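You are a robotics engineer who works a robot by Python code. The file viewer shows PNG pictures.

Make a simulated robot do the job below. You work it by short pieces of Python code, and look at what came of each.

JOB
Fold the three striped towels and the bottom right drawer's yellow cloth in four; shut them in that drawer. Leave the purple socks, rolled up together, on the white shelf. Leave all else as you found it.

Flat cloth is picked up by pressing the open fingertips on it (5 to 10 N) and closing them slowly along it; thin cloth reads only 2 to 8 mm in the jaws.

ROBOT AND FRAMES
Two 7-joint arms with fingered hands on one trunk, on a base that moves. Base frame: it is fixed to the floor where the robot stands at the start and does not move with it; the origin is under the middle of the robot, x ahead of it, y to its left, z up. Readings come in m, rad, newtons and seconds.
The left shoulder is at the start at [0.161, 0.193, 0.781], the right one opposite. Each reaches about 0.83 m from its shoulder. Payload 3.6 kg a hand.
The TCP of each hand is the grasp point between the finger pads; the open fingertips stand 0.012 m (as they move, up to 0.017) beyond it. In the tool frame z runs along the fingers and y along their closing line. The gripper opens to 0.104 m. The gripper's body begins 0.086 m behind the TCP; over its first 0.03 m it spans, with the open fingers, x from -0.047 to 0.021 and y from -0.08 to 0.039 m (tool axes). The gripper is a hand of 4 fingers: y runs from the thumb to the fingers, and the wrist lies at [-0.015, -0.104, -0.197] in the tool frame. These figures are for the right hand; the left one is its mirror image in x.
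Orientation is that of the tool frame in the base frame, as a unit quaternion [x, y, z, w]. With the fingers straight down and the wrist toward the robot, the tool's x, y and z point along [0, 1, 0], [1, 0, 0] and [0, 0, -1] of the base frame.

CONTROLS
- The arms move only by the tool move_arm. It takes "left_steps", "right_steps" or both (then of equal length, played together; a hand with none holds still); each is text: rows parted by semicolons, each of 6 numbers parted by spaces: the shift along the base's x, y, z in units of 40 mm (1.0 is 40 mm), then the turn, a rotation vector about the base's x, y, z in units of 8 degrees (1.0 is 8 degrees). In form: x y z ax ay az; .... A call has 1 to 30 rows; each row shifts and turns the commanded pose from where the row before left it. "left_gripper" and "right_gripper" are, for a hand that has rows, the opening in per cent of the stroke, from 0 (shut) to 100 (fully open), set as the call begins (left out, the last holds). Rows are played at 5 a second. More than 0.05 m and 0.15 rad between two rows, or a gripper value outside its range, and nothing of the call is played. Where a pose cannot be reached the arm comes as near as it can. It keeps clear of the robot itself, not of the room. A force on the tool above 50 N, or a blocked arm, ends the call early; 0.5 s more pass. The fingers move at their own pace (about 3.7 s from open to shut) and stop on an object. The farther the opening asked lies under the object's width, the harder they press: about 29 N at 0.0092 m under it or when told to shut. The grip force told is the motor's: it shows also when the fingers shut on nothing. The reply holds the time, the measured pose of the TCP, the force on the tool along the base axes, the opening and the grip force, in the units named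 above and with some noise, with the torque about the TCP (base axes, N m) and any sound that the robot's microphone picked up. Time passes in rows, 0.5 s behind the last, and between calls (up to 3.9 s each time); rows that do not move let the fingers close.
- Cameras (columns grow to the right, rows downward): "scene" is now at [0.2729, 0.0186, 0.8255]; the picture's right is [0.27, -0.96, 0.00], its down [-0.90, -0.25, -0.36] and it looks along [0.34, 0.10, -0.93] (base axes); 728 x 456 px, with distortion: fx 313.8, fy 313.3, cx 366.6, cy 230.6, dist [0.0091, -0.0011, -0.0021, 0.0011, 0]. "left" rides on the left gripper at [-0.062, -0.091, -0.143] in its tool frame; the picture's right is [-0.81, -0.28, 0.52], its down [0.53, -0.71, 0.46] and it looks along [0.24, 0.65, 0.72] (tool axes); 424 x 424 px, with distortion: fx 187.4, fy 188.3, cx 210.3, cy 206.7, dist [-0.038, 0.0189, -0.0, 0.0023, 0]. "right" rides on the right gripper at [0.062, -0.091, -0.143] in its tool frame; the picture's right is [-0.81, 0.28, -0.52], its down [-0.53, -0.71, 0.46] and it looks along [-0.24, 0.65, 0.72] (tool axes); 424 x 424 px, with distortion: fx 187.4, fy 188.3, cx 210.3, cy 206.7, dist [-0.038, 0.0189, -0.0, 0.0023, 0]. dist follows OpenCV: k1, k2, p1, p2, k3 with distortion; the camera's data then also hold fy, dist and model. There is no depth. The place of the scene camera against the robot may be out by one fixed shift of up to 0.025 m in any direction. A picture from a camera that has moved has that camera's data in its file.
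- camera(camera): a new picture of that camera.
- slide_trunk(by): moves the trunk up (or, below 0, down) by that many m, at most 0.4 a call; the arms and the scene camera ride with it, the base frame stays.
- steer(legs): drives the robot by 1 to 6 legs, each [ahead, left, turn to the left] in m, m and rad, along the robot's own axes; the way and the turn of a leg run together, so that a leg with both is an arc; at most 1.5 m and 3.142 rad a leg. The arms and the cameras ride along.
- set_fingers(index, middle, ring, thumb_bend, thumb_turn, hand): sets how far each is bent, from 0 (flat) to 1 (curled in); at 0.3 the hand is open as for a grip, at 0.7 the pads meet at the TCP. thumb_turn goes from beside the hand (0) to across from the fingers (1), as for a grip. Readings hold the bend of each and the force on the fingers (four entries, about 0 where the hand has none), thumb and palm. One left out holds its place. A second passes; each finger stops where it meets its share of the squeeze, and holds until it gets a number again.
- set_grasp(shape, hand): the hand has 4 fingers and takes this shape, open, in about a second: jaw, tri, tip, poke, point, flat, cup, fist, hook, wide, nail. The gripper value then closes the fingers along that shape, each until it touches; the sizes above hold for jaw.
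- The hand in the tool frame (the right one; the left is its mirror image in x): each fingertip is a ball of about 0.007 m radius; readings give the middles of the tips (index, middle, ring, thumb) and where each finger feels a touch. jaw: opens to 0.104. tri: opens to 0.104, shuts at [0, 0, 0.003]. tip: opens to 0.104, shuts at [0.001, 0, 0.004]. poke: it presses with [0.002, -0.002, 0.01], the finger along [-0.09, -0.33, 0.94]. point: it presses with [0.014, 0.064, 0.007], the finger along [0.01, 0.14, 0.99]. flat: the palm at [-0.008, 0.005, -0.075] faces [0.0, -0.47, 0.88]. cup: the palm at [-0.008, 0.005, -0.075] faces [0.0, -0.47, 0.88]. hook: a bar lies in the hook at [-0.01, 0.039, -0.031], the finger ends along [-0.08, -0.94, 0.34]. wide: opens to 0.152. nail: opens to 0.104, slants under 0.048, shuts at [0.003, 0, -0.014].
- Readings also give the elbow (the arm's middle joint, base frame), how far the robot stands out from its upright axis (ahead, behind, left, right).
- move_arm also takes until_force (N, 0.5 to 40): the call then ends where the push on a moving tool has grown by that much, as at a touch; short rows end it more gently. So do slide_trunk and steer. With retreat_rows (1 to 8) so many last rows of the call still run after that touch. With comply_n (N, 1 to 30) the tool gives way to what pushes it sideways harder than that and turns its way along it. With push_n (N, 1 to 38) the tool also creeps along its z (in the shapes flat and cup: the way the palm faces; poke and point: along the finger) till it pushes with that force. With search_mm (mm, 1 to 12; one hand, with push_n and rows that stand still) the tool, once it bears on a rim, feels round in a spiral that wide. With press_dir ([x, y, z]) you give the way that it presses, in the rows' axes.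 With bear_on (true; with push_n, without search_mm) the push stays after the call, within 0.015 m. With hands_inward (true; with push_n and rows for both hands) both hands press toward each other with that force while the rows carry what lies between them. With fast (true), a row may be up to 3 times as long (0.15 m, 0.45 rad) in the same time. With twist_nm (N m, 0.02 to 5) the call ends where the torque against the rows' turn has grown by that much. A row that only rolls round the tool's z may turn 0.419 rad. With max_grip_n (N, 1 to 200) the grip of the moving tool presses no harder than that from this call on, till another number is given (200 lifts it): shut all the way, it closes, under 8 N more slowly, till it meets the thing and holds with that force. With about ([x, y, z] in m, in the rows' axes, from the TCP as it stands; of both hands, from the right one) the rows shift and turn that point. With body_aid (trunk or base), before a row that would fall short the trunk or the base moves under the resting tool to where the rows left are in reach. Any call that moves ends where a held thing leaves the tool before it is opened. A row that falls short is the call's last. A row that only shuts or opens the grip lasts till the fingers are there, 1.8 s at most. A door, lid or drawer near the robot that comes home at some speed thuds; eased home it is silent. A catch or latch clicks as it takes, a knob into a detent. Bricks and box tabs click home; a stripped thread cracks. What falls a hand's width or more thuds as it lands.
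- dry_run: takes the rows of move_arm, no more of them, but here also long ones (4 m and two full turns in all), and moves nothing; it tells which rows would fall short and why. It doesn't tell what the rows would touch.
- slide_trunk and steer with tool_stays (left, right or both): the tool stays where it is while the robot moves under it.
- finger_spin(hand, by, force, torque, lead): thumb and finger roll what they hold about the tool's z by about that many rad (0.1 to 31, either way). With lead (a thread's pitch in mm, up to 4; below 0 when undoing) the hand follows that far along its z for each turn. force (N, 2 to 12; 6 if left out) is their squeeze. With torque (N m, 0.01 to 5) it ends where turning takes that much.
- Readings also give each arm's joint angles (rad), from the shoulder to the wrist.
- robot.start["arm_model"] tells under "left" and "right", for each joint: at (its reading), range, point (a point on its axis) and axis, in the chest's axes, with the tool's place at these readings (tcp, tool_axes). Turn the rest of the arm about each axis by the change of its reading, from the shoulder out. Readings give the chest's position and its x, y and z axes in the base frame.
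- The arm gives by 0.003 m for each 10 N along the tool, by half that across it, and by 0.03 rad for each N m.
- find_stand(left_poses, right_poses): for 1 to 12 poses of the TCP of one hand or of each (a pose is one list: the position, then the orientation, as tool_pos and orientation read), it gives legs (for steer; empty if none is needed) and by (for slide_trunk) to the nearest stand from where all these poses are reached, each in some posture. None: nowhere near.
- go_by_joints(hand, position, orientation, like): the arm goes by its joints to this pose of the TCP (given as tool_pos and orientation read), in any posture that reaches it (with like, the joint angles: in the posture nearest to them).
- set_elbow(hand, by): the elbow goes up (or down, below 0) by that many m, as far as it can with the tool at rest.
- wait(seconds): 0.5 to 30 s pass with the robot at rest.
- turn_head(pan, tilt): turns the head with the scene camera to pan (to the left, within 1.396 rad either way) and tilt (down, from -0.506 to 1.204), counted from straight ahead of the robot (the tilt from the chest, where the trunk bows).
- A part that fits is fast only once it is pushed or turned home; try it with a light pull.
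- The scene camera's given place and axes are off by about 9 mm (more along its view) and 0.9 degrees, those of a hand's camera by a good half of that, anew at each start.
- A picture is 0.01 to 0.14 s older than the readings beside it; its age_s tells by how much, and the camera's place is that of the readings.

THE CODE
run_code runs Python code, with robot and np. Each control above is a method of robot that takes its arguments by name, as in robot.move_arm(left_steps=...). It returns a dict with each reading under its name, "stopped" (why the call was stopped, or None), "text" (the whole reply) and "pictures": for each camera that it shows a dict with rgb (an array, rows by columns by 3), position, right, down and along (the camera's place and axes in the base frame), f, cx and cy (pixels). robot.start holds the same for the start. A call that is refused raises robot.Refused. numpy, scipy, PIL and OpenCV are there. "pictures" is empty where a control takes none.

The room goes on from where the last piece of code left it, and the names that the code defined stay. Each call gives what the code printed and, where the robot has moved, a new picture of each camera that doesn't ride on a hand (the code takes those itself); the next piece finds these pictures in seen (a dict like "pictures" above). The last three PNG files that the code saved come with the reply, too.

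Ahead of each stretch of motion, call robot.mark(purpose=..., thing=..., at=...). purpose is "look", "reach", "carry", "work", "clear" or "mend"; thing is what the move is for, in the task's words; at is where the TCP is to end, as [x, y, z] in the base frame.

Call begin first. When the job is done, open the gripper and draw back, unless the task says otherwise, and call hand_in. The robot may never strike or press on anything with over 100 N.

Request:
begin()

```text
The code runs in /workdir/runs/start0.
t: 0.0
left_tool_pos: [0.3367, 0.2512, 0.2977]
left_orientation: [0.707, 0.707, 0.0, 0.0]
left_wrist_force: [0.0, 0.0, 0.0]
left_torque: [0.0, 0.0, 0.0]
left_finger_gap: 0.1037
left_grasp_force: 0.1
left_shape: jaw
left_bend: [0.3, 0.3, 0.3, 0.3, 0.97]
left_finger forces: [0.0, 0.0, 0.0, 0.1, 0.1, 0.1]
left_fingertips: [[-0.006, 0.0581, 0.0029], [0.0115, 0.0588, 0.0043], [0.0279, 0.0604, 0.0], [-0.0004, -0.0591, 0.0018]]
left_joint angles: [-0.038, 0.305, 0.117, 2.281, 0.194, -0.771, 0.159]
left_elbow: [-0.047, 0.29, 0.568]
right_tool_pos: [0.4083, -0.0998, 0.376]
right_orientation: [0.707, 0.707, 0.0, 0.0]
right_wrist_force: [0.0, 0.0, 0.0]
right_torque: [0.0, 0.0, 0.0]
right_finger_gap: 0.1037
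right_grasp_force: 0.0
right_shape: jaw
right_bend: [0.3, 0.3, 0.3, 0.3, 0.97]
right_finger forces: [0.1, 0.0, 0.1, 0.0, 0.1, 0.1]
right_fingertips: [[0.006, 0.0579, 0.003], [-0.0114, 0.0587, 0.0036], [-0.028, 0.0592, -0.0002], [-0.0001, -0.0594, 0.0021]]
right_joint angles: [0.38, 0.143, -0.408, 2.433, -0.305, -1.363, 0.38]
right_elbow: [0.05, -0.226, 0.49]
trunk travel left (down, up): [-0.013, 0.523]
robot x, y, heading: [-0.0026, -0.003, 0.001]
stands out: [0.48, 0.29, 0.35, 0.29]
chest position: [0.1477, -0.0, 0.7958]
chest axes: [[0.6733, 0.0, -0.7394], [0.0, 1.0, 0.0], [0.7394, 0.0, 0.6733]]
head pan, tilt: [0.274, 1.206]
at 0 s; pictures: scene
```

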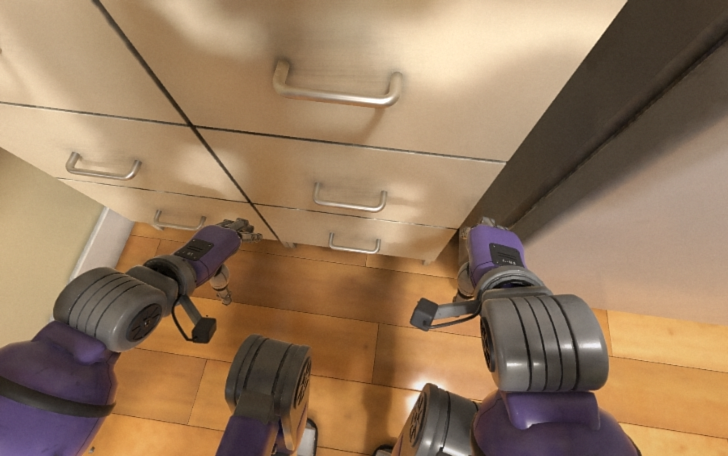

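```python
import json, os
from PIL import Image
print(os.getcwd())
for k,v in robot.start.items():
    if k=='pictures': 
        for c,p in v.items(): print(c,{a:(b if a!='rgb' else b.shape) for a,b in p.items()})
    elif k!='text': print(k,v)
print([m for m in dir(robot) if not m.startswith('_')])
ims=[]
for c in ['left','right']:
    r=robot.camera(camera=c)
    p=r['pictures'][c]
    print({a:(b if a!='rgb' else b.shape) for a,b in p.items()})
    ims.append(p['rgb'])
Image.fromarray(np.hstack(ims)).resize((1696,848)).save('hands.png')
```

```text
/workdir/runs/start0
stopped None
t 0.0
left_tool_pos [0.3367, 0.2512, 0.2977]
left_orientation [0.707, 0.707, 0.0, 0.0]
left_wrist_force [0.0, 0.0, 0.0]
left_torque [0.0, 0.0, 0.0]
left_finger_gap 0.1037
left_grasp_force 0.1
left_shape jaw
left_bend [0.3, 0.3, 0.3, 0.3, 0.97]
left_finger forces [0.0, 0.0, 0.0, 0.1, 0.1, 0.1]
left_fingertips [[-0.006, 0.0581, 0.0029], [0.0115, 0.0588, 0.0043], [0.0279, 0.0604, 0.0], [-0.0004, -0.0591, 0.0018]]
left_joint angles [-0.038, 0.305, 0.117, 2.281, 0.194, -0.771, 0.159]
left_elbow [-0.047, 0.29, 0.568]
right_tool_pos [0.4083, -0.0998, 0.376]
right_orientation [0.707, 0.707, 0.0, 0.0]
right_wrist_force [0.0, 0.0, 0.0]
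right_torque [0.0, 0.0, 0.0]
right_finger_gap 0.1037
right_grasp_force 0.0
right_shape jaw
right_bend [0.3, 0.3, 0.3, 0.3, 0.97]
right_finger forces [0.1, 0.0, 0.1, 0.0, 0.1, 0.1]
right_fingertips [[0.006, 0.0579, 0.003], [-0.0114, 0.0587, 0.0036], [-0.028, 0.0592, -0.0002], [-0.0001, -0.0594, 0.0021]]
right_joint angles [0.38, 0.143, -0.408, 2.433, -0.305, -1.363, 0.38]
right_elbow [0.05, -0.226, 0.49]
trunk travel left (down, up) [-0.013, 0.523]
robot x, y, heading [-0.0026, -0.003, 0.001]
stands out [0.48, 0.29, 0.35, 0.29]
chest position [0.1477, -0.0, 0.7958]
chest axes [[0.6733, 0.0, -0.7394], [0.0, 1.0, 0.0], [0.7394, 0.0, 0.6733]]
head pan, tilt [0.274, 1.206]
scene {'position': array([0.2729, 0.0186, 0.8255]), 'right': array([ 0.2704, -0.9627,  0.    ]), 'down': array([-0.8992, -0.2526, -0.3574]), 'along': array([ 0.344 ,  0.0966, -0.934 ]), 'f': 313.8, 'cx': 366.6, 'cy': 230.6, 'fy': 313.3, 'dist': array([ 0.0091, -0.0011, -0.0021,  0.0011,  0.    ]), 'model': 'radial', 'age_s': 0.094, 'rgb': (456, 728, 3)}
right {'position': array([ 0.3174, -0.0376,  0.5187]), 'right': array([ 0.2752, -0.8092,  0.5192]), 'down': array([-0.712 , -0.5343, -0.4555]), 'along': array([ 0.6461, -0.2443, -0.7231]), 'f': 187.4, 'cx': 210.3, 'cy': 206.7, 'fy': 188.3, 'dist': array([-0.038 ,  0.0189, -0.    ,  0.0023,  0.    ]), 'model': 'radial', 'age_s': 0.104, 'rgb': (424, 424, 3)}
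left {'position': array([0.2463, 0.1889, 0.4407]), 'right': array([-0.2743, -0.811 , -0.5167]), 'down': array([-0.7124,  0.5324, -0.4572]), 'along': array([ 0.6459,  0.2426, -0.7238]), 'f': 187.4, 'cx': 210.3, 'cy': 206.7, 'fy': 188.3, 'dist': array([-0.038 ,  0.0189, -0.    ,  0.0023,  0.    ]), 'model': 'radial', 'age_s': 0.101, 'rgb': (424, 424, 3)}
arm_model {'left': {'at': [-0.03857, 0.30508, 0.11764, 2.28149, 0.19303, -0.77178, 0.15917], 'range': [[-1.15192, 2.96706], [-0.40143, 2.56563], [-2.56563, 2.56563], [0.03491, 2.51327], [-2.86234, 2.86234], [-2.00713, 2.00713], [-3.00197, 3.00197]], 'point': [[0.02, 0.1246, 0.0], [0.02, 0.1926, 0.0], [0.0166, 0.2207, -0.0892], [0.0375, 0.2896, -0.2975], [0.1272, 0.2881, -0.2615], [0.2794, 0.2663, -0.1402], [0.3342, 0.2663, -0.1452]], 'axis': [[0.0, -1.0, 0.0], [0.9993, 0.0, -0.0385], [0.0367, -0.3003, 0.9531], [0.1058, -0.9473, -0.3025], [-0.7771, 0.1111, -0.6195], [-0.0152, -0.9873, -0.158], [-0.9957, 0.0006, 0.0923]], 'slides': [False, False, False, False, False, False, False], 'tcp': [0.4956, 0.2512, -0.1956], 'tool_axes': [[0.0006, 1.0, 0.0002], [0.6729, -0.0006, 0.7397], [0.7397, -0.0003, -0.6729]]}, 'right': {'at': [0.38066, 0.14364, -0.40876, 2.43281, -0.30526, -1.3631, 0.38101], 'range': [[-1.15192, 2.96706], [-0.40143, 2.56563], [-2.56563, 2.56563], [0.03491, 2.51327], [-2.86234, 2.86234], [-2.00713, 2.00713], [-3.00197, 3.00197]], 'point': [[0.02, -0.1246, 0.0], [0.02, -0.1926, 0.0], [0.0544, -0.206, -0.086], [0.1602, -0.2258, -0.2783], [0.2132, -0.1862, -0.2078], [0.2698, -0.1148, -0.0344], [0.3245, -0.1148, -0.0395]], 'axis': [[0.0, -1.0, 0.0], [-0.9284, 0.0, -0.3716], [0.3678, -0.1431, -0.9188], [0.3203, -0.9081, 0.2697], [0.2891, 0.3648, 0.8851], [0.0343, -0.9279, 0.3712], [0.9957, -0.0001, -0.0923]], 'slides':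 [False, False, False, False, False, False, False], 'tcp': [0.486, -0.0998, -0.0899], 'tool_axes': [[0.0, 1.0, -0.001], [0.6729, 0.0008, 0.7397], [0.7397, -0.0007, -0.6729]]}}
['Refused', 'start']
{'position': array([0.2463, 0.1889, 0.4407]), 'right': array([-0.2743, -0.811 , -0.5167]), 'down': array([-0.7124,  0.5324, -0.4572]), 'along': array([ 0.6459,  0.2426, -0.7238]), 'f': 187.4, 'cx': 210.3, 'cy': 206.7, 'fy': 188.3, 'dist': array([-0.038 ,  0.0189, -0.    ,  0.0023,  0.    ]), 'model': 'radial', 'age_s': 0.101, 'rgb': (424, 424, 3)}
{'position': array([ 0.3174, -0.0376,  0.5187]), 'right': array([ 0.2752, -0.8092,  0.5192]), 'down': array([-0.712 , -0.5343, -0.4555]), 'along': array([ 0.6461, -0.2443, -0.7231]), 'f': 187.4, 'cx': 210.3, 'cy': 206.7, 'fy': 188.3, 'dist': array([-0.038 ,  0.0189, -0.    ,  0.0023,  0.    ]), 'model': 'radial', 'age_s': 0.104, 'rgb': (424, 424, 3)}
at 0 s; pictures: hands.png
```

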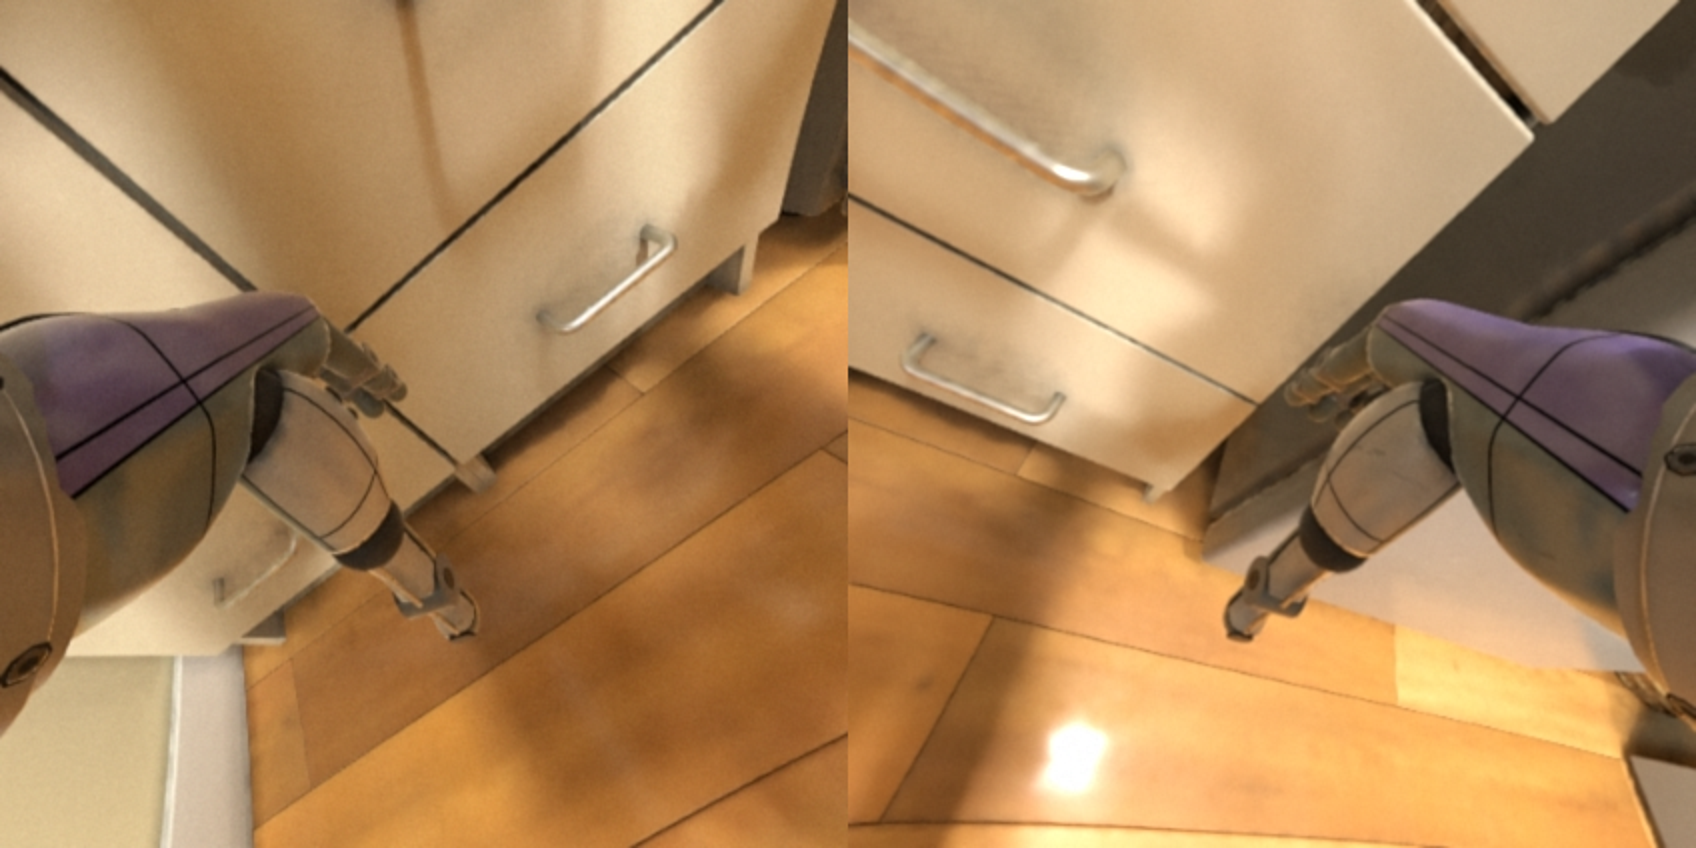

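```python
import cv2, pickle
from scipy.spatial.transform import Rotation as R
from PIL import ImageDraw
np.set_printoptions(precision=4,suppress=True,linewidth=160)
P={}
P['s0']=robot.start['pictures']['scene'];P['l0']=robot.start['pictures']['left'];P['r0']=robot.start['pictures']['right']
def Kof(p): return np.array([[p['f'],0,p['cx']],[0,p.get('fy',p['f']),p['cy']],[0,0,1.]])
def Rof(p): return np.array([p['right'],p['down'],p['along']]).T
def ray(p,u,v):
    x=cv2.undistortPoints(np.array([[[u,v]]],float),Kof(p),np.array(p['dist'],float))[0,0]
    d=Rof(p)@np.array([x[0],x[1],1.]); return np.array(p['position']),d/np.linalg.norm(d)
def onz(p,u,v,z):
    o,d=ray(p,u,v); return o+d*(z-o[2])/d[2]
def onplane(p,u,v,p0,n):
    o,d=ray(p,u,v); return o+d*np.dot(np.array(p0)-o,n)/np.dot(d,n)
def proj(p,X):
    X=np.atleast_2d(np.array(X,float)); Xc=(X-p['position'])@Rof(p)
    uv,_=cv2.projectPoints(Xc,np.zeros(3),np.zeros(3),Kof(p),np.array(p['dist'],float)); return uv[:,0,:]
def tri(*obs):
    A=np.zeros((3,3));b=np.zeros(3);rs=[]
    for p,u,v in obs:
        o,d=ray(p,u,v);M=np.eye(3)-np.outer(d,d);A+=M;b+=M@o;rs.append((o,M))
    X=np.linalg.solve(A,b); return X,[round(float(np.linalg.norm(M@(X-o))),4) for o,M in rs]
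def snap(c,name=None):
    p=robot.camera(camera=c)['pictures'][c]
    if name: P[name]=p
    return p
def save(p,fn,s=2,box=None):
    im=Image.fromarray(p['rgb'] if isinstance(p,dict) else p)
    if box: im=im.crop(box)
    im.resize((int(im.width*s),int(im.height*s)),Image.LANCZOS).save(fn)
def grid(ps,fn,cols=2,s=1):
    ims=[p['rgb'] if isinstance(p,dict) else p for p in ps]
    while len(ims)%cols: ims.append(np.zeros_like(ims[0]))
    im=np.vstack([np.hstack(ims[i:i+cols]) for i in range(0,len(ims),cols)]); save(im,fn,s)
robot.mark(purpose="look",thing="the towels, socks and white shelf",at=[0.4083,-0.0998,0.376])
r=robot.turn_head(pan=-0.9,tilt=-0.1); print(r['text'])
p=snap('scene','s1'); save(p,'a.png',2)
```

```text
t: 1.9
left_tool_pos: [0.3367, 0.2512, 0.2977]
left_orientation: [0.707, 0.707, 0.0, 0.0]
left_wrist_force: [0.0, 0.0, 0.1]
left_torque: [0.0, 0.01, 0.0]
left_finger_gap: 0.1037
left_grasp_force: 0.1
left_shape: jaw
left_bend: [0.3, 0.3, 0.3, 0.3, 0.97]
left_finger forces: [0.0, 0.0, 0.0, 0.0, 0.0, 0.0]
left_fingertips: [[-0.006, 0.0581, 0.0029], [0.0115, 0.0588, 0.0043], [0.0279, 0.0604, 0.0], [-0.0004, -0.0591, 0.0018]]
left_joint angles: [-0.038, 0.305, 0.117, 2.281, 0.194, -0.771, 0.159]
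left_elbow: [-0.047, 0.29, 0.568]
right_tool_pos: [0.4083, -0.0998, 0.376]
right_orientation: [0.707, 0.707, 0.0, 0.0]
right_wrist_force: [0.0, 0.0, 0.0]
right_torque: [0.0, 0.0, 0.0]
right_finger_gap: 0.1037
right_grasp_force: 0.1
right_shape: jaw
right_bend: [0.3, 0.3, 0.3, 0.3, 0.97]
right_finger forces: [0.1, 0.1, 0.0, 0.1, 0.0, 0.0]
right_fingertips: [[0.006, 0.0579, 0.003], [-0.0114, 0.0587, 0.0036], [-0.028, 0.0592, -0.0002], [-0.0001, -0.0594, 0.0021]]
right_joint angles: [0.38, 0.143, -0.408, 2.433, -0.305, -1.363, 0.38]
right_elbow: [0.05, -0.226, 0.49]
trunk travel left (down, up): [-0.013, 0.523]
robot x, y, heading: [-0.0026, -0.003, 0.001]
stands out: [0.48, 0.29, 0.35, 0.29]
chest position: [0.1477, -0.0, 0.7958]
chest axes: [[0.6733, 0.0, -0.7394], [0.0, 1.0, 0.0], [0.7394, 0.0, 0.6733]]
head pan, tilt: [-0.901, -0.101]
at 2 s; pictures: scene, a.png
```

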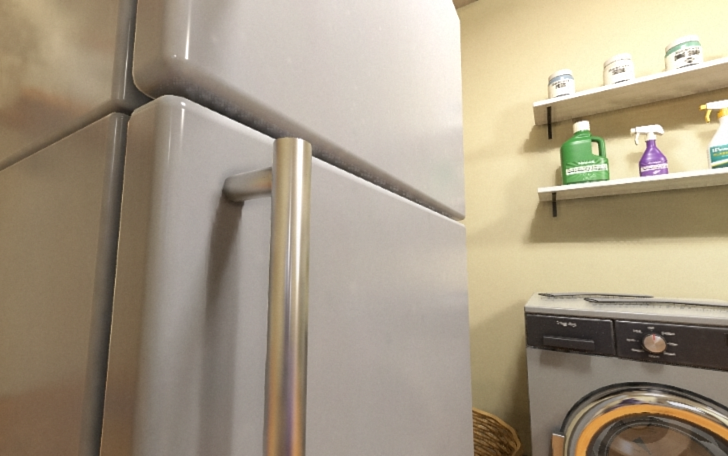

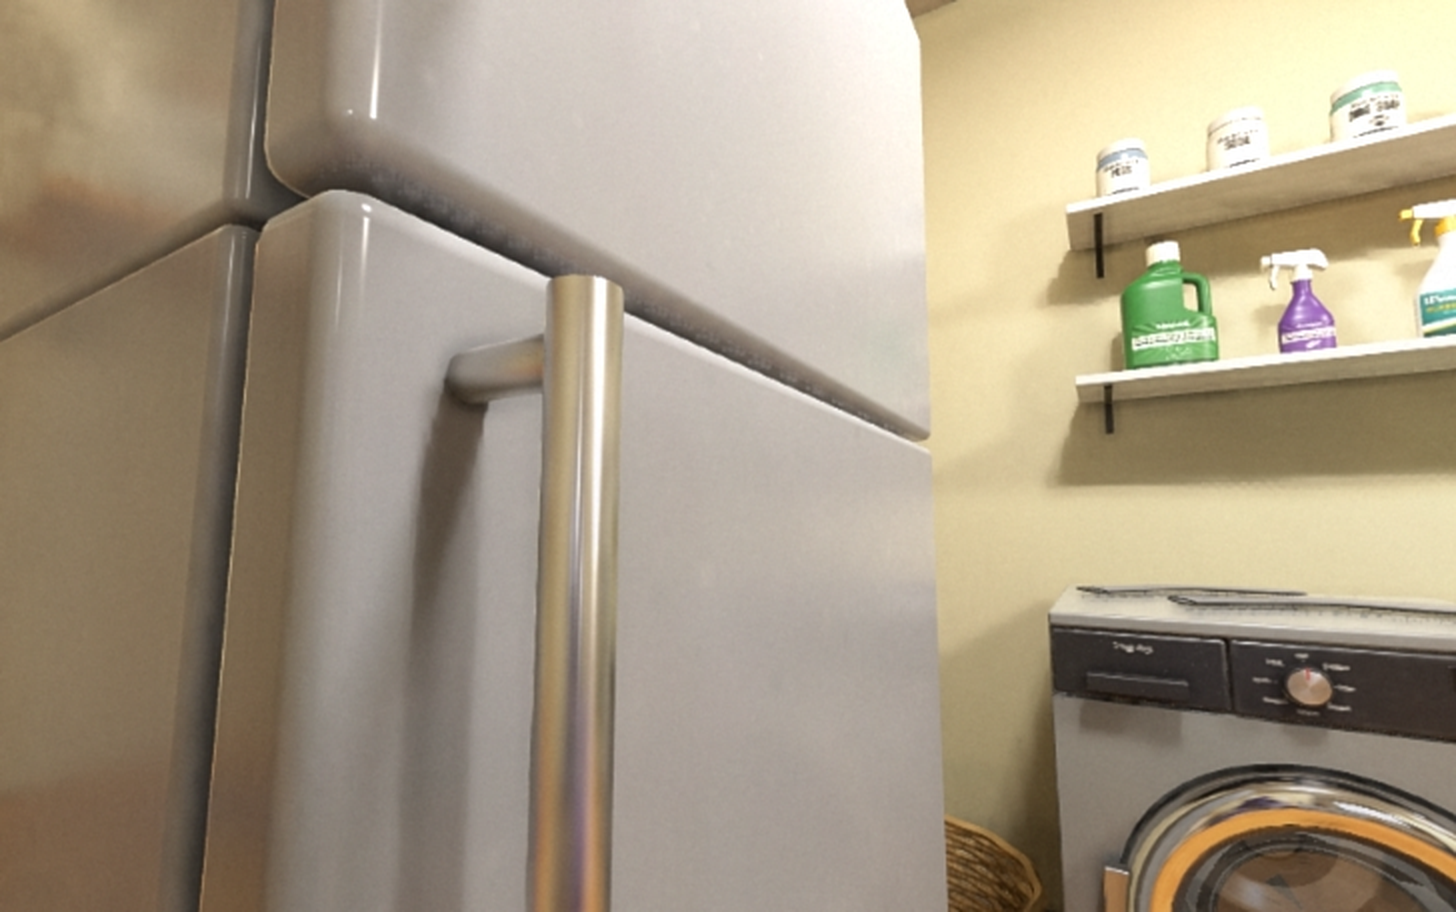

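```python
print({a:b for a,b in P['s1'].items() if a!='rgb'})
r=robot.turn_head(pan=0.25,tilt=0.1)
p=snap('scene','s2'); save(p,'a.png',2)
print({a:b for a,b in p.items() if a!='rgb'})
r=robot.turn_head(pan=1.39,tilt=0.25)
p=snap('scene','s3'); save(p,'b.png',2)
print({a:b for a,b in p.items() if a!='rgb'})
```

```text
{'position': array([ 0.284 , -0.0976,  0.9736]), 'right': array([-0.7832, -0.6218,  0.    ]), 'down': array([ 0.0623, -0.0785, -0.995 ]), 'along': array([ 0.6187, -0.7792,  0.1002]), 'f': 313.8, 'cx': 366.6, 'cy': 230.6, 'fy': 313.3, 'dist': array([ 0.0091, -0.0011, -0.0021,  0.0011,  0.    ]), 'model': 'radial', 'age_s': 0.095}
{'position': array([0.3322, 0.0317, 0.9482]), 'right': array([ 0.2444, -0.9697,  0.    ]), 'down': array([-0.0951, -0.024 , -0.9952]), 'along': array([ 0.965 ,  0.2432, -0.0981]), 'f': 313.8, 'cx': 366.6, 'cy': 230.6, 'fy': 313.3, 'dist': array([ 0.0091, -0.0011, -0.0021,  0.0011,  0.    ]), 'model': 'radial', 'age_s': 0.096}
{'position': array([0.2298, 0.1279, 0.9284]), 'right': array([ 0.9839, -0.1789,  0.    ]), 'down': array([-0.0444, -0.2442, -0.9687]), 'along': array([ 0.1733,  0.9531, -0.2482]), 'f': 313.8, 'cx': 366.6, 'cy': 230.6, 'fy': 313.3, 'dist': array([ 0.0091, -0.0011, -0.0021,  0.0011,  0.    ]), 'model': 'radial', 'age_s': 0.087}
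at 5 s; pictures: scene, a.png, b.png
```

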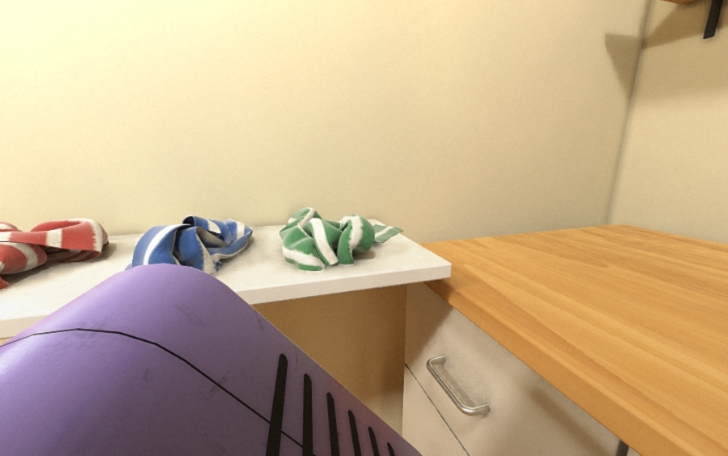

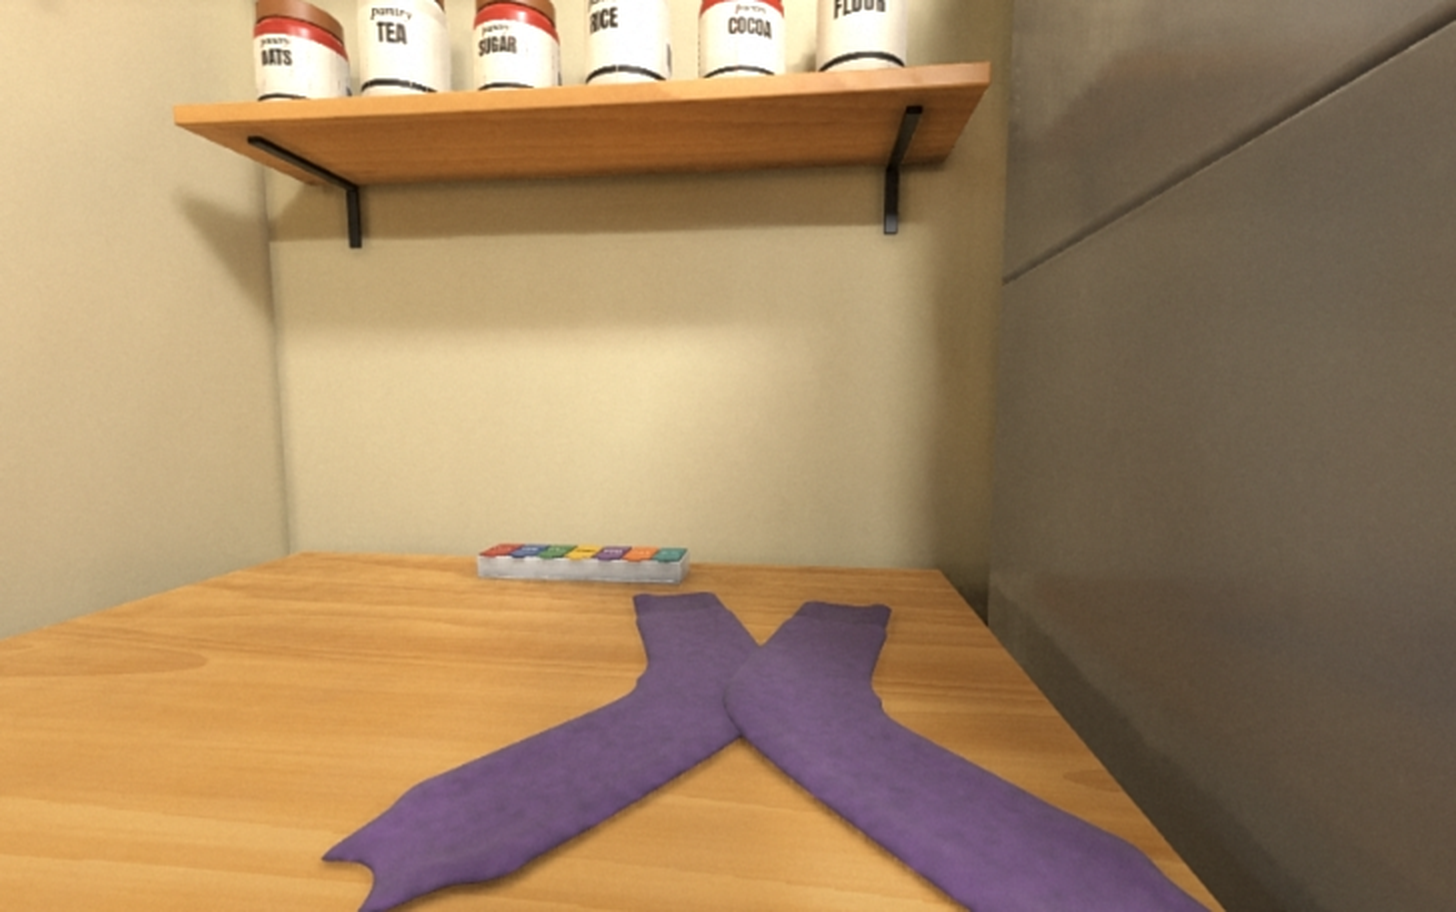

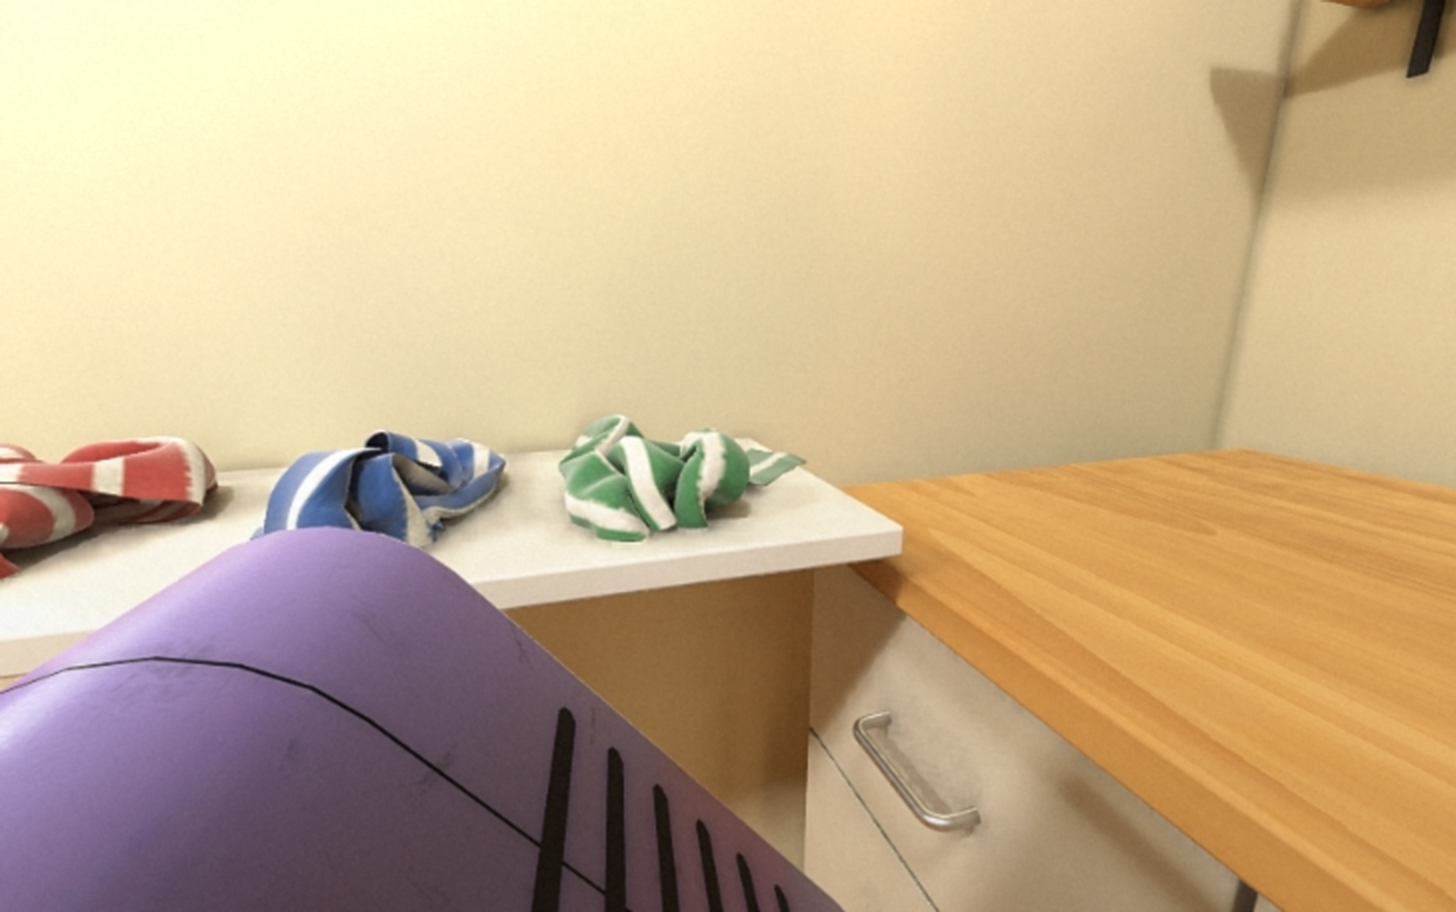

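```python
s0,l0,r0=P['s0'],P['l0'],P['r0']
print('bottom R handle left base',tri((s0,331,234),(l0,545/2,317/2),(r0,(925-848)/2,340/2)))
print('bottom R handle right base',tri((s0,378,240),(l0,650/2,234/2),(r0,(1058-848)/2,398/2)))
print('mid R handle right base',tri((s0,384,194),(r0,(1110-848)/2,168/2)))
print('corner mid/bot right',tri((s0,457,230),(r0,(1258-848)/2,404/2)))
print('corner top/mid right',tri((s0,507,162),(r0,(1540-848)/2,130/2)))
print('corner bot right',tri((s0,433,261),(r0,(1172-848)/2,490/2),(l0,783/2,213/2)))
print('center bot ',tri((s0,280,240),(l0,460/2,462/2)))
print('center mid/bot ',tri((s0,253,203),(l0,352/2,332/2)))
print('floor: fridge corner',onz(r0,(1203-848)/2,560/2,0),onz(r0,(1650-848)/2,672/2,0))
print('floor: skirting',onz(l0,245/2,650/2,0),onz(l0,252/2,840/2,0),onz(s0,133,222,0),onz(s0,115,268,0))
print('counter back-left corner',tri((P['s2'],298/2,553/2),(P['s3'],1240/2,450/2)))
save(s0,'a.png',2)
```

```text
bottom R handle left base (array([0.4703, 0.1437, 0.204 ]), [0.0097, 0.0047, 0.0061])
bottom R handle right base (array([0.4838, 0.0443, 0.2037]), [0.0106, 0.0042, 0.0067])
mid R handle right base (array([0.4964, 0.0496, 0.4008]), [0.0044, 0.0044])
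corner mid/bot right (array([ 0.5039, -0.0882,  0.3133]), [0.0082, 0.0082])
corner top/mid right (array([ 0.5075, -0.0882,  0.5188]), [0.0077, 0.0077])
corner bot right (array([ 0.5009, -0.0887,  0.1144]), [0.011, 0.01, 0.0014])
center bot  (array([0.4541, 0.2817, 0.1129]), [0.0043, 0.0043])
center mid/bot  (array([0.4539, 0.2675, 0.3173]), [0.0126, 0.0126])
floor: fridge corner [ 0.4836 -0.1999  0.    ] [ 0.7614 -1.5127  0.    ]
floor: skirting [0.4303 0.7459 0.    ] [ 0.2255  0.7241 -0.    ] [0.4218 0.7491 0.    ] [0.2894 0.7252 0.    ]
counter back-left corner (array([0.9058, 0.6999, 0.767 ]), [0.0018, 0.0018])
at 5 s; pictures: a.png
```

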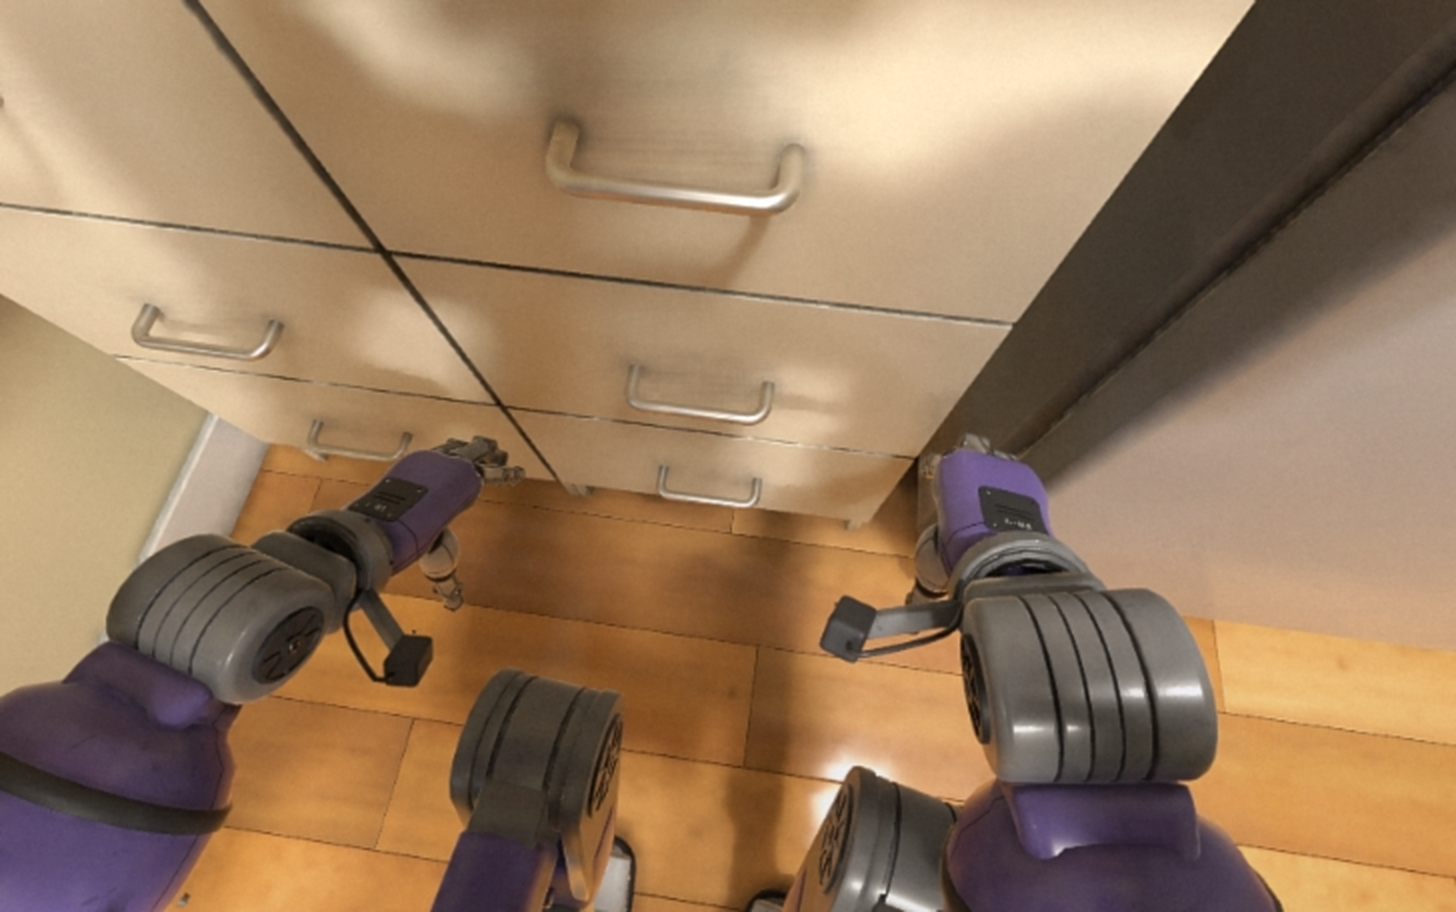

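```python
# direction of horizontal lines of the chest front from s0
def hdir(p,a,b):
    A=onz(p,*a,0.0);B=onz(p,*b,0.0);d=B-A;return np.degrees(np.arctan2(d[1],d[0]))-90
print(hdir(s0,(1013/2,324/2),(0,205/2)),hdir(s0,(912/2,459/2),(115/2,356/2)))
print(hdir(l0,(720/2,2/2),(372/2,310/2)),hdir(r0,(408/2,402/2),(0,200/2)))
s2,s3=P['s2'],P['s3']
for z in (0.75,0.767,0.78):
    print(z,[onz(s2,*q,z)[:2] for q in [(298/2,553/2),(940/2,571/2),(1220/2,911/2),(0,641/2)]],[onz(s3,*q,z)[:2] for q in [(1240/2,450/2),(842/2,487/2),(1455/2,872/2)]])
q=[0.707,0.707,0,0]
for x in (0.5,0.6,0.7,0.8,0.9):
    print(x,robot.find_stand(left_poses=[[x,0.15,0.77]+q],right_poses=[[x,-0.15,0.77]+q]))
```

```text
7.882235929778247 7.785134045667135
7.279092317421501 9.504207199140623
0.75 [array([0.9656, 0.7699]), array([ 1.0803, -0.0265]), array([ 0.5978, -0.0955]), array([0.669 , 0.7339])] [array([0.9687, 0.7529]), array([0.4415, 0.6926]), array([0.4856, 0.2479])]
0.767 [array([0.9112, 0.7066]), array([ 1.0161, -0.0215]), array([ 0.575 , -0.0846]), array([0.6401, 0.6737])] [array([0.8983, 0.6933]), array([0.4213, 0.6388]), array([0.4612, 0.2364])]
0.78 [array([0.8697, 0.6582]), array([ 0.967 , -0.0177]), array([ 0.5576, -0.0762]), array([0.618 , 0.6276])] [array([0.8444, 0.6478]), array([0.4059, 0.5976]), array([0.4426, 0.2277])]
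0.5 {'stopped': None, 'text': 'legs: []\nby: 0.0', 'legs': [], 'by': 0.0, 'pictures': {}}
0.6 {'stopped': None, 'text': 'legs: []\nby: 0.0', 'legs': [], 'by': 0.0, 'pictures': {}}
0.7 {'stopped': None, 'text': 'legs: []\nby: 0.0', 'legs': [], 'by': 0.0, 'pictures': {}}
0.8 {'stopped': None, 'text': 'legs: [[0.15, 0.0, 0.0]]\nby: 0.0', 'legs': [[0.15, 0.0, 0.0]], 'by': 0.0, 'pictures': {}}
0.9 {'stopped': None, 'text': 'legs: [[0.15, 0.0, 0.0]]\nby: 0.0', 'legs': [[0.15, 0.0, 0.0]], 'by': 0.0, 'pictures': {}}
at 5 s; pictures: scene
```

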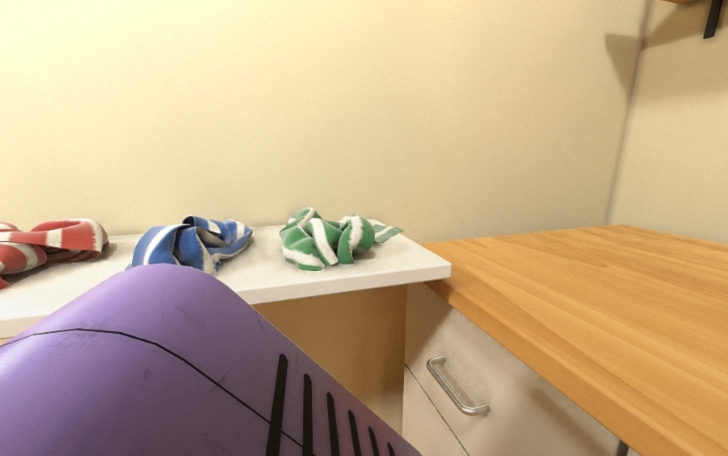

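```python
YAW=np.radians(7.85); RW=R.from_euler('z',YAW); MW=RW.as_matrix()
def toB(x): return MW@np.array(x,float)
def toW(x): return MW.T@np.array(x,float)
def wp(p):
    if p.get('W'): return p
    q=dict(p)
    for k in ('position','right','down','along'): q[k]=toW(p[k])
    M=Rof(q);U,_,Vt=np.linalg.svd(M);M=U@Vt;q['right'],q['down'],q['along']=M.T
    q['W']=True; return q
for k in list(P): P[k]=wp(P[k])
s0,l0,r0,s1,s2,s3=[P[k] for k in ('s0','l0','r0','s1','s2','s3')]
S=dict(robot.start)
def snap(c,name=None):
    p=wp(robot.camera(camera=c)['pictures'][c]); p['S']=dict(S)
    if name: P[name]=p
    return p
print('handle bases',tri((l0,545/2,317/2),(r0,(925-848)/2,340/2)),tri((l0,650/2,234/2),(r0,(1058-848)/2,398/2)))
print('handle bends',tri((l0,563/2,329/2),(r0,(910-848)/2,366/2)),tri((l0,672/2,243/2),(r0,(1040-848)/2,419/2)))
print('corner',tri((r0,(1172-848)/2,490/2),(l0,783/2,213/2)))
for z in (0.78,0.79,0.8):
    print(z,[onz(s3,*q,z) for q in [(902/2,527/2),(745/2,438/2),(0,642/2),(220/2,470/2),(640/2,520/2),(380/2,530/2),(60/2,530/2)]])
print('socks',[onz(s2,a/2,b/2,0.769)[:2] for a,b in [(634,596),(715,593),(805,602),(891,606),(321,858),(1210,911),(478,578),(682,584)]])
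grid([l0,r0],'a.png',2,1)
save(l0,'a.png',6,(250,95,370,185)); save(r0,'b.png',6,(10,150,130,230))
```

```text
handle bases (array([0.482 , 0.0733, 0.2048]), [0.0019, 0.0019]) (array([ 0.4838, -0.0275,  0.2017]), [0.0012, 0.0012])
handle bends (array([0.4616, 0.0705, 0.2007]), [0.0039, 0.0039]) (array([ 0.4592, -0.025 ,  0.2047]), [0.0022, 0.0022])
corner (array([ 0.4888, -0.1683,  0.102 ]), [0.0017, 0.0017])
0.78 [array([0.4779, 0.4396, 0.78  ]), array([0.4705, 0.7406, 0.78  ]), array([0.0137, 0.4361, 0.78  ]), array([-0.0223,  0.7558,  0.78  ]), array([0.3122, 0.5086, 0.78  ]), array([0.1443, 0.5424, 0.78  ]), array([-0.0552,  0.6063,  0.78  ])]
0.79 [array([0.4622, 0.4164, 0.79  ]), array([0.4554, 0.6971, 0.79  ]), array([0.0293, 0.4132, 0.79  ]), array([-0.0043,  0.7113,  0.79  ]), array([0.3077, 0.4807, 0.79  ]), array([0.1511, 0.5122, 0.79  ]), array([-0.035 ,  0.5719,  0.79  ])]
0.8 [array([0.4465, 0.3932, 0.8   ]), array([0.4402, 0.6536, 0.8   ]), array([0.0449, 0.3902, 0.8   ]), array([0.0137, 0.6668, 0.8   ]), array([0.3032, 0.4529, 0.8   ]), array([0.1579, 0.4821, 0.8   ]), array([-0.0147,  0.5375,  0.8   ])]
socks [array([0.8787, 0.1375]), array([0.8958, 0.0651]), array([ 0.8789, -0.0178]), array([ 0.8763, -0.0921]), array([0.5439, 0.1716]), array([ 0.5552, -0.1572]), array([0.9179, 0.3088]), array([0.9206, 0.101 ])]
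at 5 s; pictures: a.png, b.png
```

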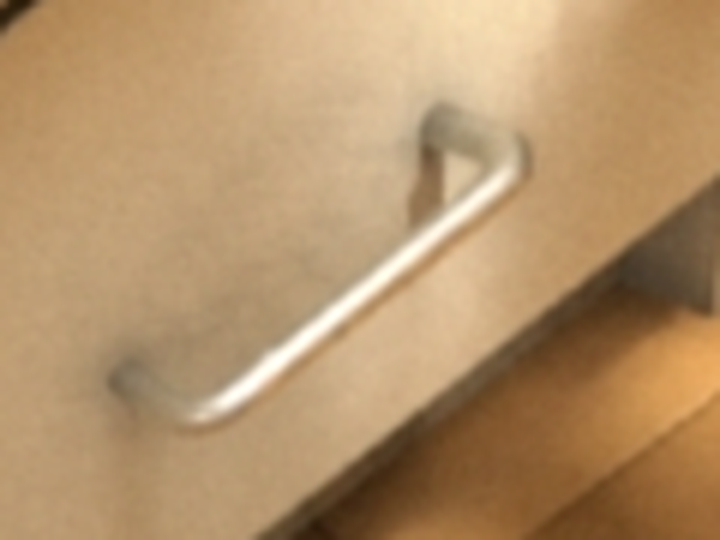

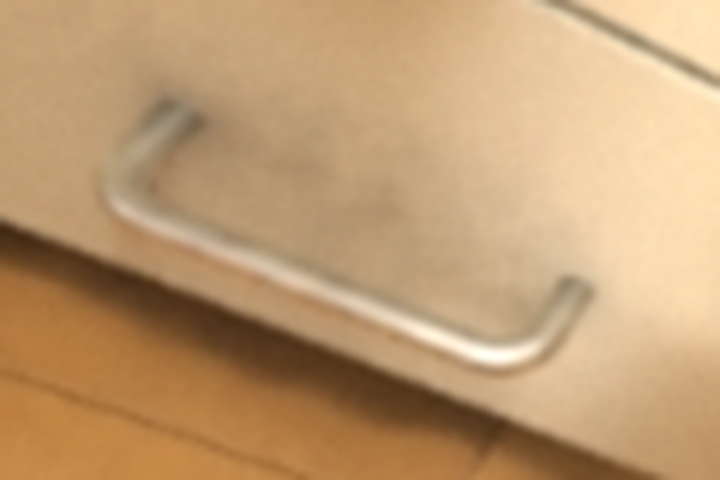

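```python
D0=R.from_matrix(np.array([[0,1,0],[1,0,0],[0,0,-1.]]).T)
def ori(yaw=0,pitch=0,roll=0):
    # yaw about vertical (deg); pitch: fingers tilt forward; roll: fingers tilt to the left(+)
    return R.from_euler('z',yaw,degrees=True)*R.from_euler('x',roll,degrees=True)*R.from_euler('y',-pitch,degrees=True)*D0
def pose(h,s=None):
    s=s or S
    return toW(s[h+'_tool_pos']),RW.inv()*R.from_quat(s[h+'_orientation'])
def base():
    x,y,a=S['robot x, y, heading']; w=toW([x,y,0]); return np.array([w[0],w[1],a-YAW])
def ypr(r):
    e=(r*D0.inv()).as_euler('ZXY',degrees=True); return np.round([e[0],-e[2],e[1]],1)
def brief(r=None,hands=('left','right')):
    print('t',S['t'],'stopped',S.get('stopped'),'base',base(),'chest',toW(S['chest position']),'trunk',S['trunk travel left (down, up)'])
    for h in hands:
        p,o=pose(h)
        print(' ',h,p,'ypr',ypr(o),'F',np.round(toW(S[h+'_wrist_force']),1),'gap',S[h+'_finger_gap'],'grip',S[h+'_grasp_force'],'ff',S[h+'_finger forces'],'elb',np.round(toW(S[h+'_elbow']),2))
KNOWN=set(robot.start.keys())
def upd(r):
    for k,v in r.items():
        if k!='pictures': S[k]=v
    extra=[l for l in r['text'].split('\n') if l.split(':')[0] not in KNOWN]
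    if extra: print('>>',' | '.join(extra))
    return r
def rows_from(poses):
    out=[]
    for (p0,o0),(p1,o1) in zip(poses[:-1],poses[1:]):
        d=toB(p1-p0)/0.04; a=np.degrees(toB((o1*o0.inv()).as_rotvec()))/8
        out.append(' '.join('%.4f'%x for x in list(d)+list(a)))
    return out
def plan(W,v=0.04,w=0.13,sm=3,start=None):
    # W: {hand:[(pos,rot),...]} equal length; returns {hand:[poses]}
    K={}
    for h,l in W.items():
        cur=(start or {}).get(h) or pose(h); k=[cur]
        for p,o in l:
            k.append((np.array(p,float) if p is not None else k[-1][0], o if o is not None else k[-1][1]))
        K[h]=k
    m=len(next(iter(K.values())))-1
    vs=v if hasattr(v,'__len__') else [v]*m
    T=[max(1e-3,max(max(np.linalg.norm(k[i+1][0]-k[i][0])/vs[i],(k[i+1][1]*k[i][1].inv()).magnitude()/w) for k in K.values())) for i in range(m)]
    C=np.r_[0,np.cumsum(T)]; n=max(1,int(np.ceil(C[-1]-1e-6)))
    ts=np.linspace(0,C[-1],n+1); out={}
    for h,k in K.items():
        ps=[];os_=[]
        for t in ts:
            i=min(m-1,np.searchsorted(C,t,side='right')-1); f=(t-C[i])/T[i]
            ps.append(k[i][0]*(1-f)+k[i+1][0]*f); os_.append(R.from_rotvec(f*(k[i+1][1]*k[i][1].inv()).as_rotvec())*k[i][1])
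        if sm>1:
            ps=[ps[0]]*(sm-1)+ps+[ps[-1]]*(sm-1); os_=[os_[0]]*(sm-1)+os_+[os_[-1]]*(sm-1)
            out[h]=[(np.mean(ps[i:i+sm],0),R.concatenate(os_[i:i+sm]).mean()) for i in range(len(ps)-sm+1)]
        else: out[h]=list(zip(ps,os_))
    return out
def play(pl,gl=None,gr=None,hold=0,quiet=False,**kw):
    rows={h:rows_from(p)+['0 0 0 0 0 0']*hold for h,p in pl.items()}
    n=len(next(iter(rows.values()))); nc=int(np.ceil(n/30)); per=int(np.ceil(n/nc))
    for i in range(0,n,per):
        a={h+'_steps':'; '.join(rr[i:i+per]) for h,rr in rows.items()}
        if i==0:
            if gl is not None: a['left_gripper']=gl
            if gr is not None: a['right_gripper']=gr
        r=upd(robot.move_arm(**a,**kw))
        if r['stopped']: break
    if not quiet: brief(hands=list(pl))
    return r
def mv(L=None,Rr=None,gl=None,gr=None,v=0.04,w=0.13,sm=3,hold=0,quiet=False,**kw):
    W={}
    if L is not None: W['left']=L
    if Rr is not None: W['right']=Rr
    return play(plan(W,v,w,sm),gl,gr,hold,quiet,**kw)
def dry(L=None,Rr=None,v=0.08,w=0.3):
    W={}
    if L is not None: W['left']=L
    if Rr is not None: W['right']=Rr
    pl=plan(W,v,w,1)
    r=robot.dry_run(**{h+'_steps':'; '.join(rows_from(p)) for h,p in pl.items()})
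    print('dry(%d rows):'%(len(next(iter(pl.values())))-1),r['text']); return r
def mark(purpose,thing,at): robot.mark(purpose=purpose,thing=thing,at=[round(float(x),3) for x in toB(at)])
brief()
ry=-7.85
for pitch in (35,50):
  for y in (-0.1,0.0):
    print(pitch,y)
    dry(Rr=[(toW([0.66,y,0.203]),ori(ry,pitch)),(toW([0.38,y,0.203]),None)],v=0.05)
```

```text
t 0.0 stopped None base [-0.003  -0.0026 -0.136 ] chest [ 0.1463 -0.0202  0.7958] trunk [-0.013, 0.523]
  left [0.3679 0.2029 0.2977] ypr [-7.8 -0.   0. ] F [0. 0. 0.] gap 0.1037 grip 0.1 ff [0.0, 0.0, 0.0, 0.1, 0.1, 0.1] elb [-0.01  0.29  0.57]
  right [ 0.3908 -0.1546  0.376 ] ypr [-7.8 -0.   0. ] F [0. 0. 0.] gap 0.1037 grip 0.0 ff [0.1, 0.0, 0.1, 0.0, 0.1, 0.1] elb [ 0.02 -0.23  0.49]
35 -0.1
dry(12 rows): right hand would fall short: row 11, 12 (row 11: the arm would meet the robot's body; short by 0.023 m and 0.0 rad; no clear posture reaches the last pose from here; it does with the base 0.0 m ahead and 0.1 to the left; with body_aid the robot looks for a place from which the rows are in reach)
right fingertips at the last pose, as now bent (base frame): [[0.429, -0.094, 0.234], [0.431, -0.111, 0.234], [0.428, -0.128, 0.237], [0.333, -0.1, 0.168]]
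35 0.0
dry(13 rows): right hand would fall short: row 11, 12, 13 (row 11: the arm would meet the robot's body; short by 0.022 m and 0.0 rad; no clear posture reaches the last pose from here; it does with the base 0.0 m ahead and 0.2 to the left; with body_aid the robot looks for a place from which the rows are in reach)
right fingertips at the last pose, as now bent (base frame): [[0.429, 0.006, 0.234], [0.43, -0.011, 0.234], [0.428, -0.028, 0.237], [0.332, 0.0, 0.167]]
50 -0.1
dry(12 rows): right hand would fall short: row 11, 12 (row 11: the arm would meet the robot's body; short by 0.037 m and 0.0 rad; no clear posture reaches the last pose from here; it does with the base 0.0 m ahead and 0.1 to the left; it does with the tool turned by [0.332, 0.0, 0.401] rad about the base axes; with body_aid the robot looks for a place from which the rows are in reach)
right fingertips at the last pose, as now bent (base frame): [[0.419, -0.094, 0.246], [0.421, -0.111, 0.246], [0.418, -0.128, 0.248], [0.344, -0.1, 0.157]]
50 0.0
dry(13 rows): right hand would fall short: row 7, 10, 11, 12, 13 (row 7: the arm is stretched; short by 0.017 m and 0.052 rad; no clear posture reaches the last pose from here; it does with the base 0.0 m ahead and 0.2 to the left; with body_aid the robot looks for a place from which the rows are in reach)
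right fingertips at the last pose, as now bent (base frame): [[0.419, 0.006, 0.246], [0.421, -0.011, 0.246], [0.417, -0.028, 0.248], [0.343, 0.0, 0.156]]
at 5 s; pictures: scene
```

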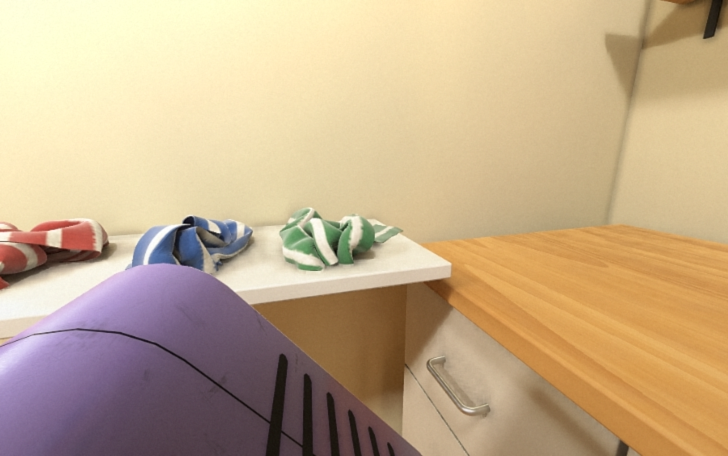

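```python
def leg(u,v,a,b=None):
    b=base() if b is None else b
    da=a-b[2]; m=b[2]+da/2; d=np.array([u-b[0],v-b[1]])
    k=1 if abs(da)<1e-4 else (da/2)/np.sin(da/2)
    return [float(k*(d[0]*np.cos(m)+d[1]*np.sin(m))),float(k*(-d[0]*np.sin(m)+d[1]*np.cos(m))),float(da)]
def goto(u,v,a=0,**kw):
    r=upd(robot.steer(legs=[leg(u,v,a)],**kw)); brief(); return r
def head(pan,tilt): upd(robot.turn_head(pan=pan,tilt=tilt))
mark("reach","the bottom right drawer's handle",[0.455,0.03,0.203])
head(-0.05,0.85)
goto(-0.195,0.085,0)
dry(Rr=[([0.405,0.031,0.255],ori(0,42)),([0.455,0.031,0.203],None),([0.21,0.031,0.203],None)],v=0.04)
p=snap('scene','s4');save(p,'a.png',2)
```

```text
t 9.2 stopped None base [-0.1916  0.086  -0.009 ] chest [-0.0454  0.0878  0.7958] trunk [-0.013, 0.523]
  left [0.1449 0.338  0.2977] ypr [-0.3 -0.   0. ] F [-0.2 -0.1 -0.3] gap 0.1037 grip 0.0 ff [0.0, 0.1, 0.1, 0.0, 0.0, 0.0] elb [-0.24  0.38  0.57]
  right [ 0.2147 -0.0133  0.376 ] ypr [-0.3 -0.   0. ] F [ 0.2 -0.1  0. ] gap 0.1037 grip 0.0 ff [0.0, 0.0, 0.0, 0.0, 0.1, 0.1] elb [-0.14 -0.14  0.49]
dry(14 rows): right hand would fall short: row 12, 13, 14 (row 12: the arm would meet the robot's body; short by 0.01 m and 0.0 rad; no clear posture reaches the last pose from here; it does with the base 0.0 m ahead and 0.1 to the left; it does with the tool turned by [0.384, 0.052, 0.349] rad about the base axes; with body_aid the robot looks for a place from which the rows are in reach)
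right fingertips at the last pose, as now bent (base frame): [[0.248, 0.072, 0.239], [0.251, 0.055, 0.239], [0.251, 0.038, 0.242], [0.162, 0.054, 0.162]]
at 9 s; pictures: scene, a.png
```

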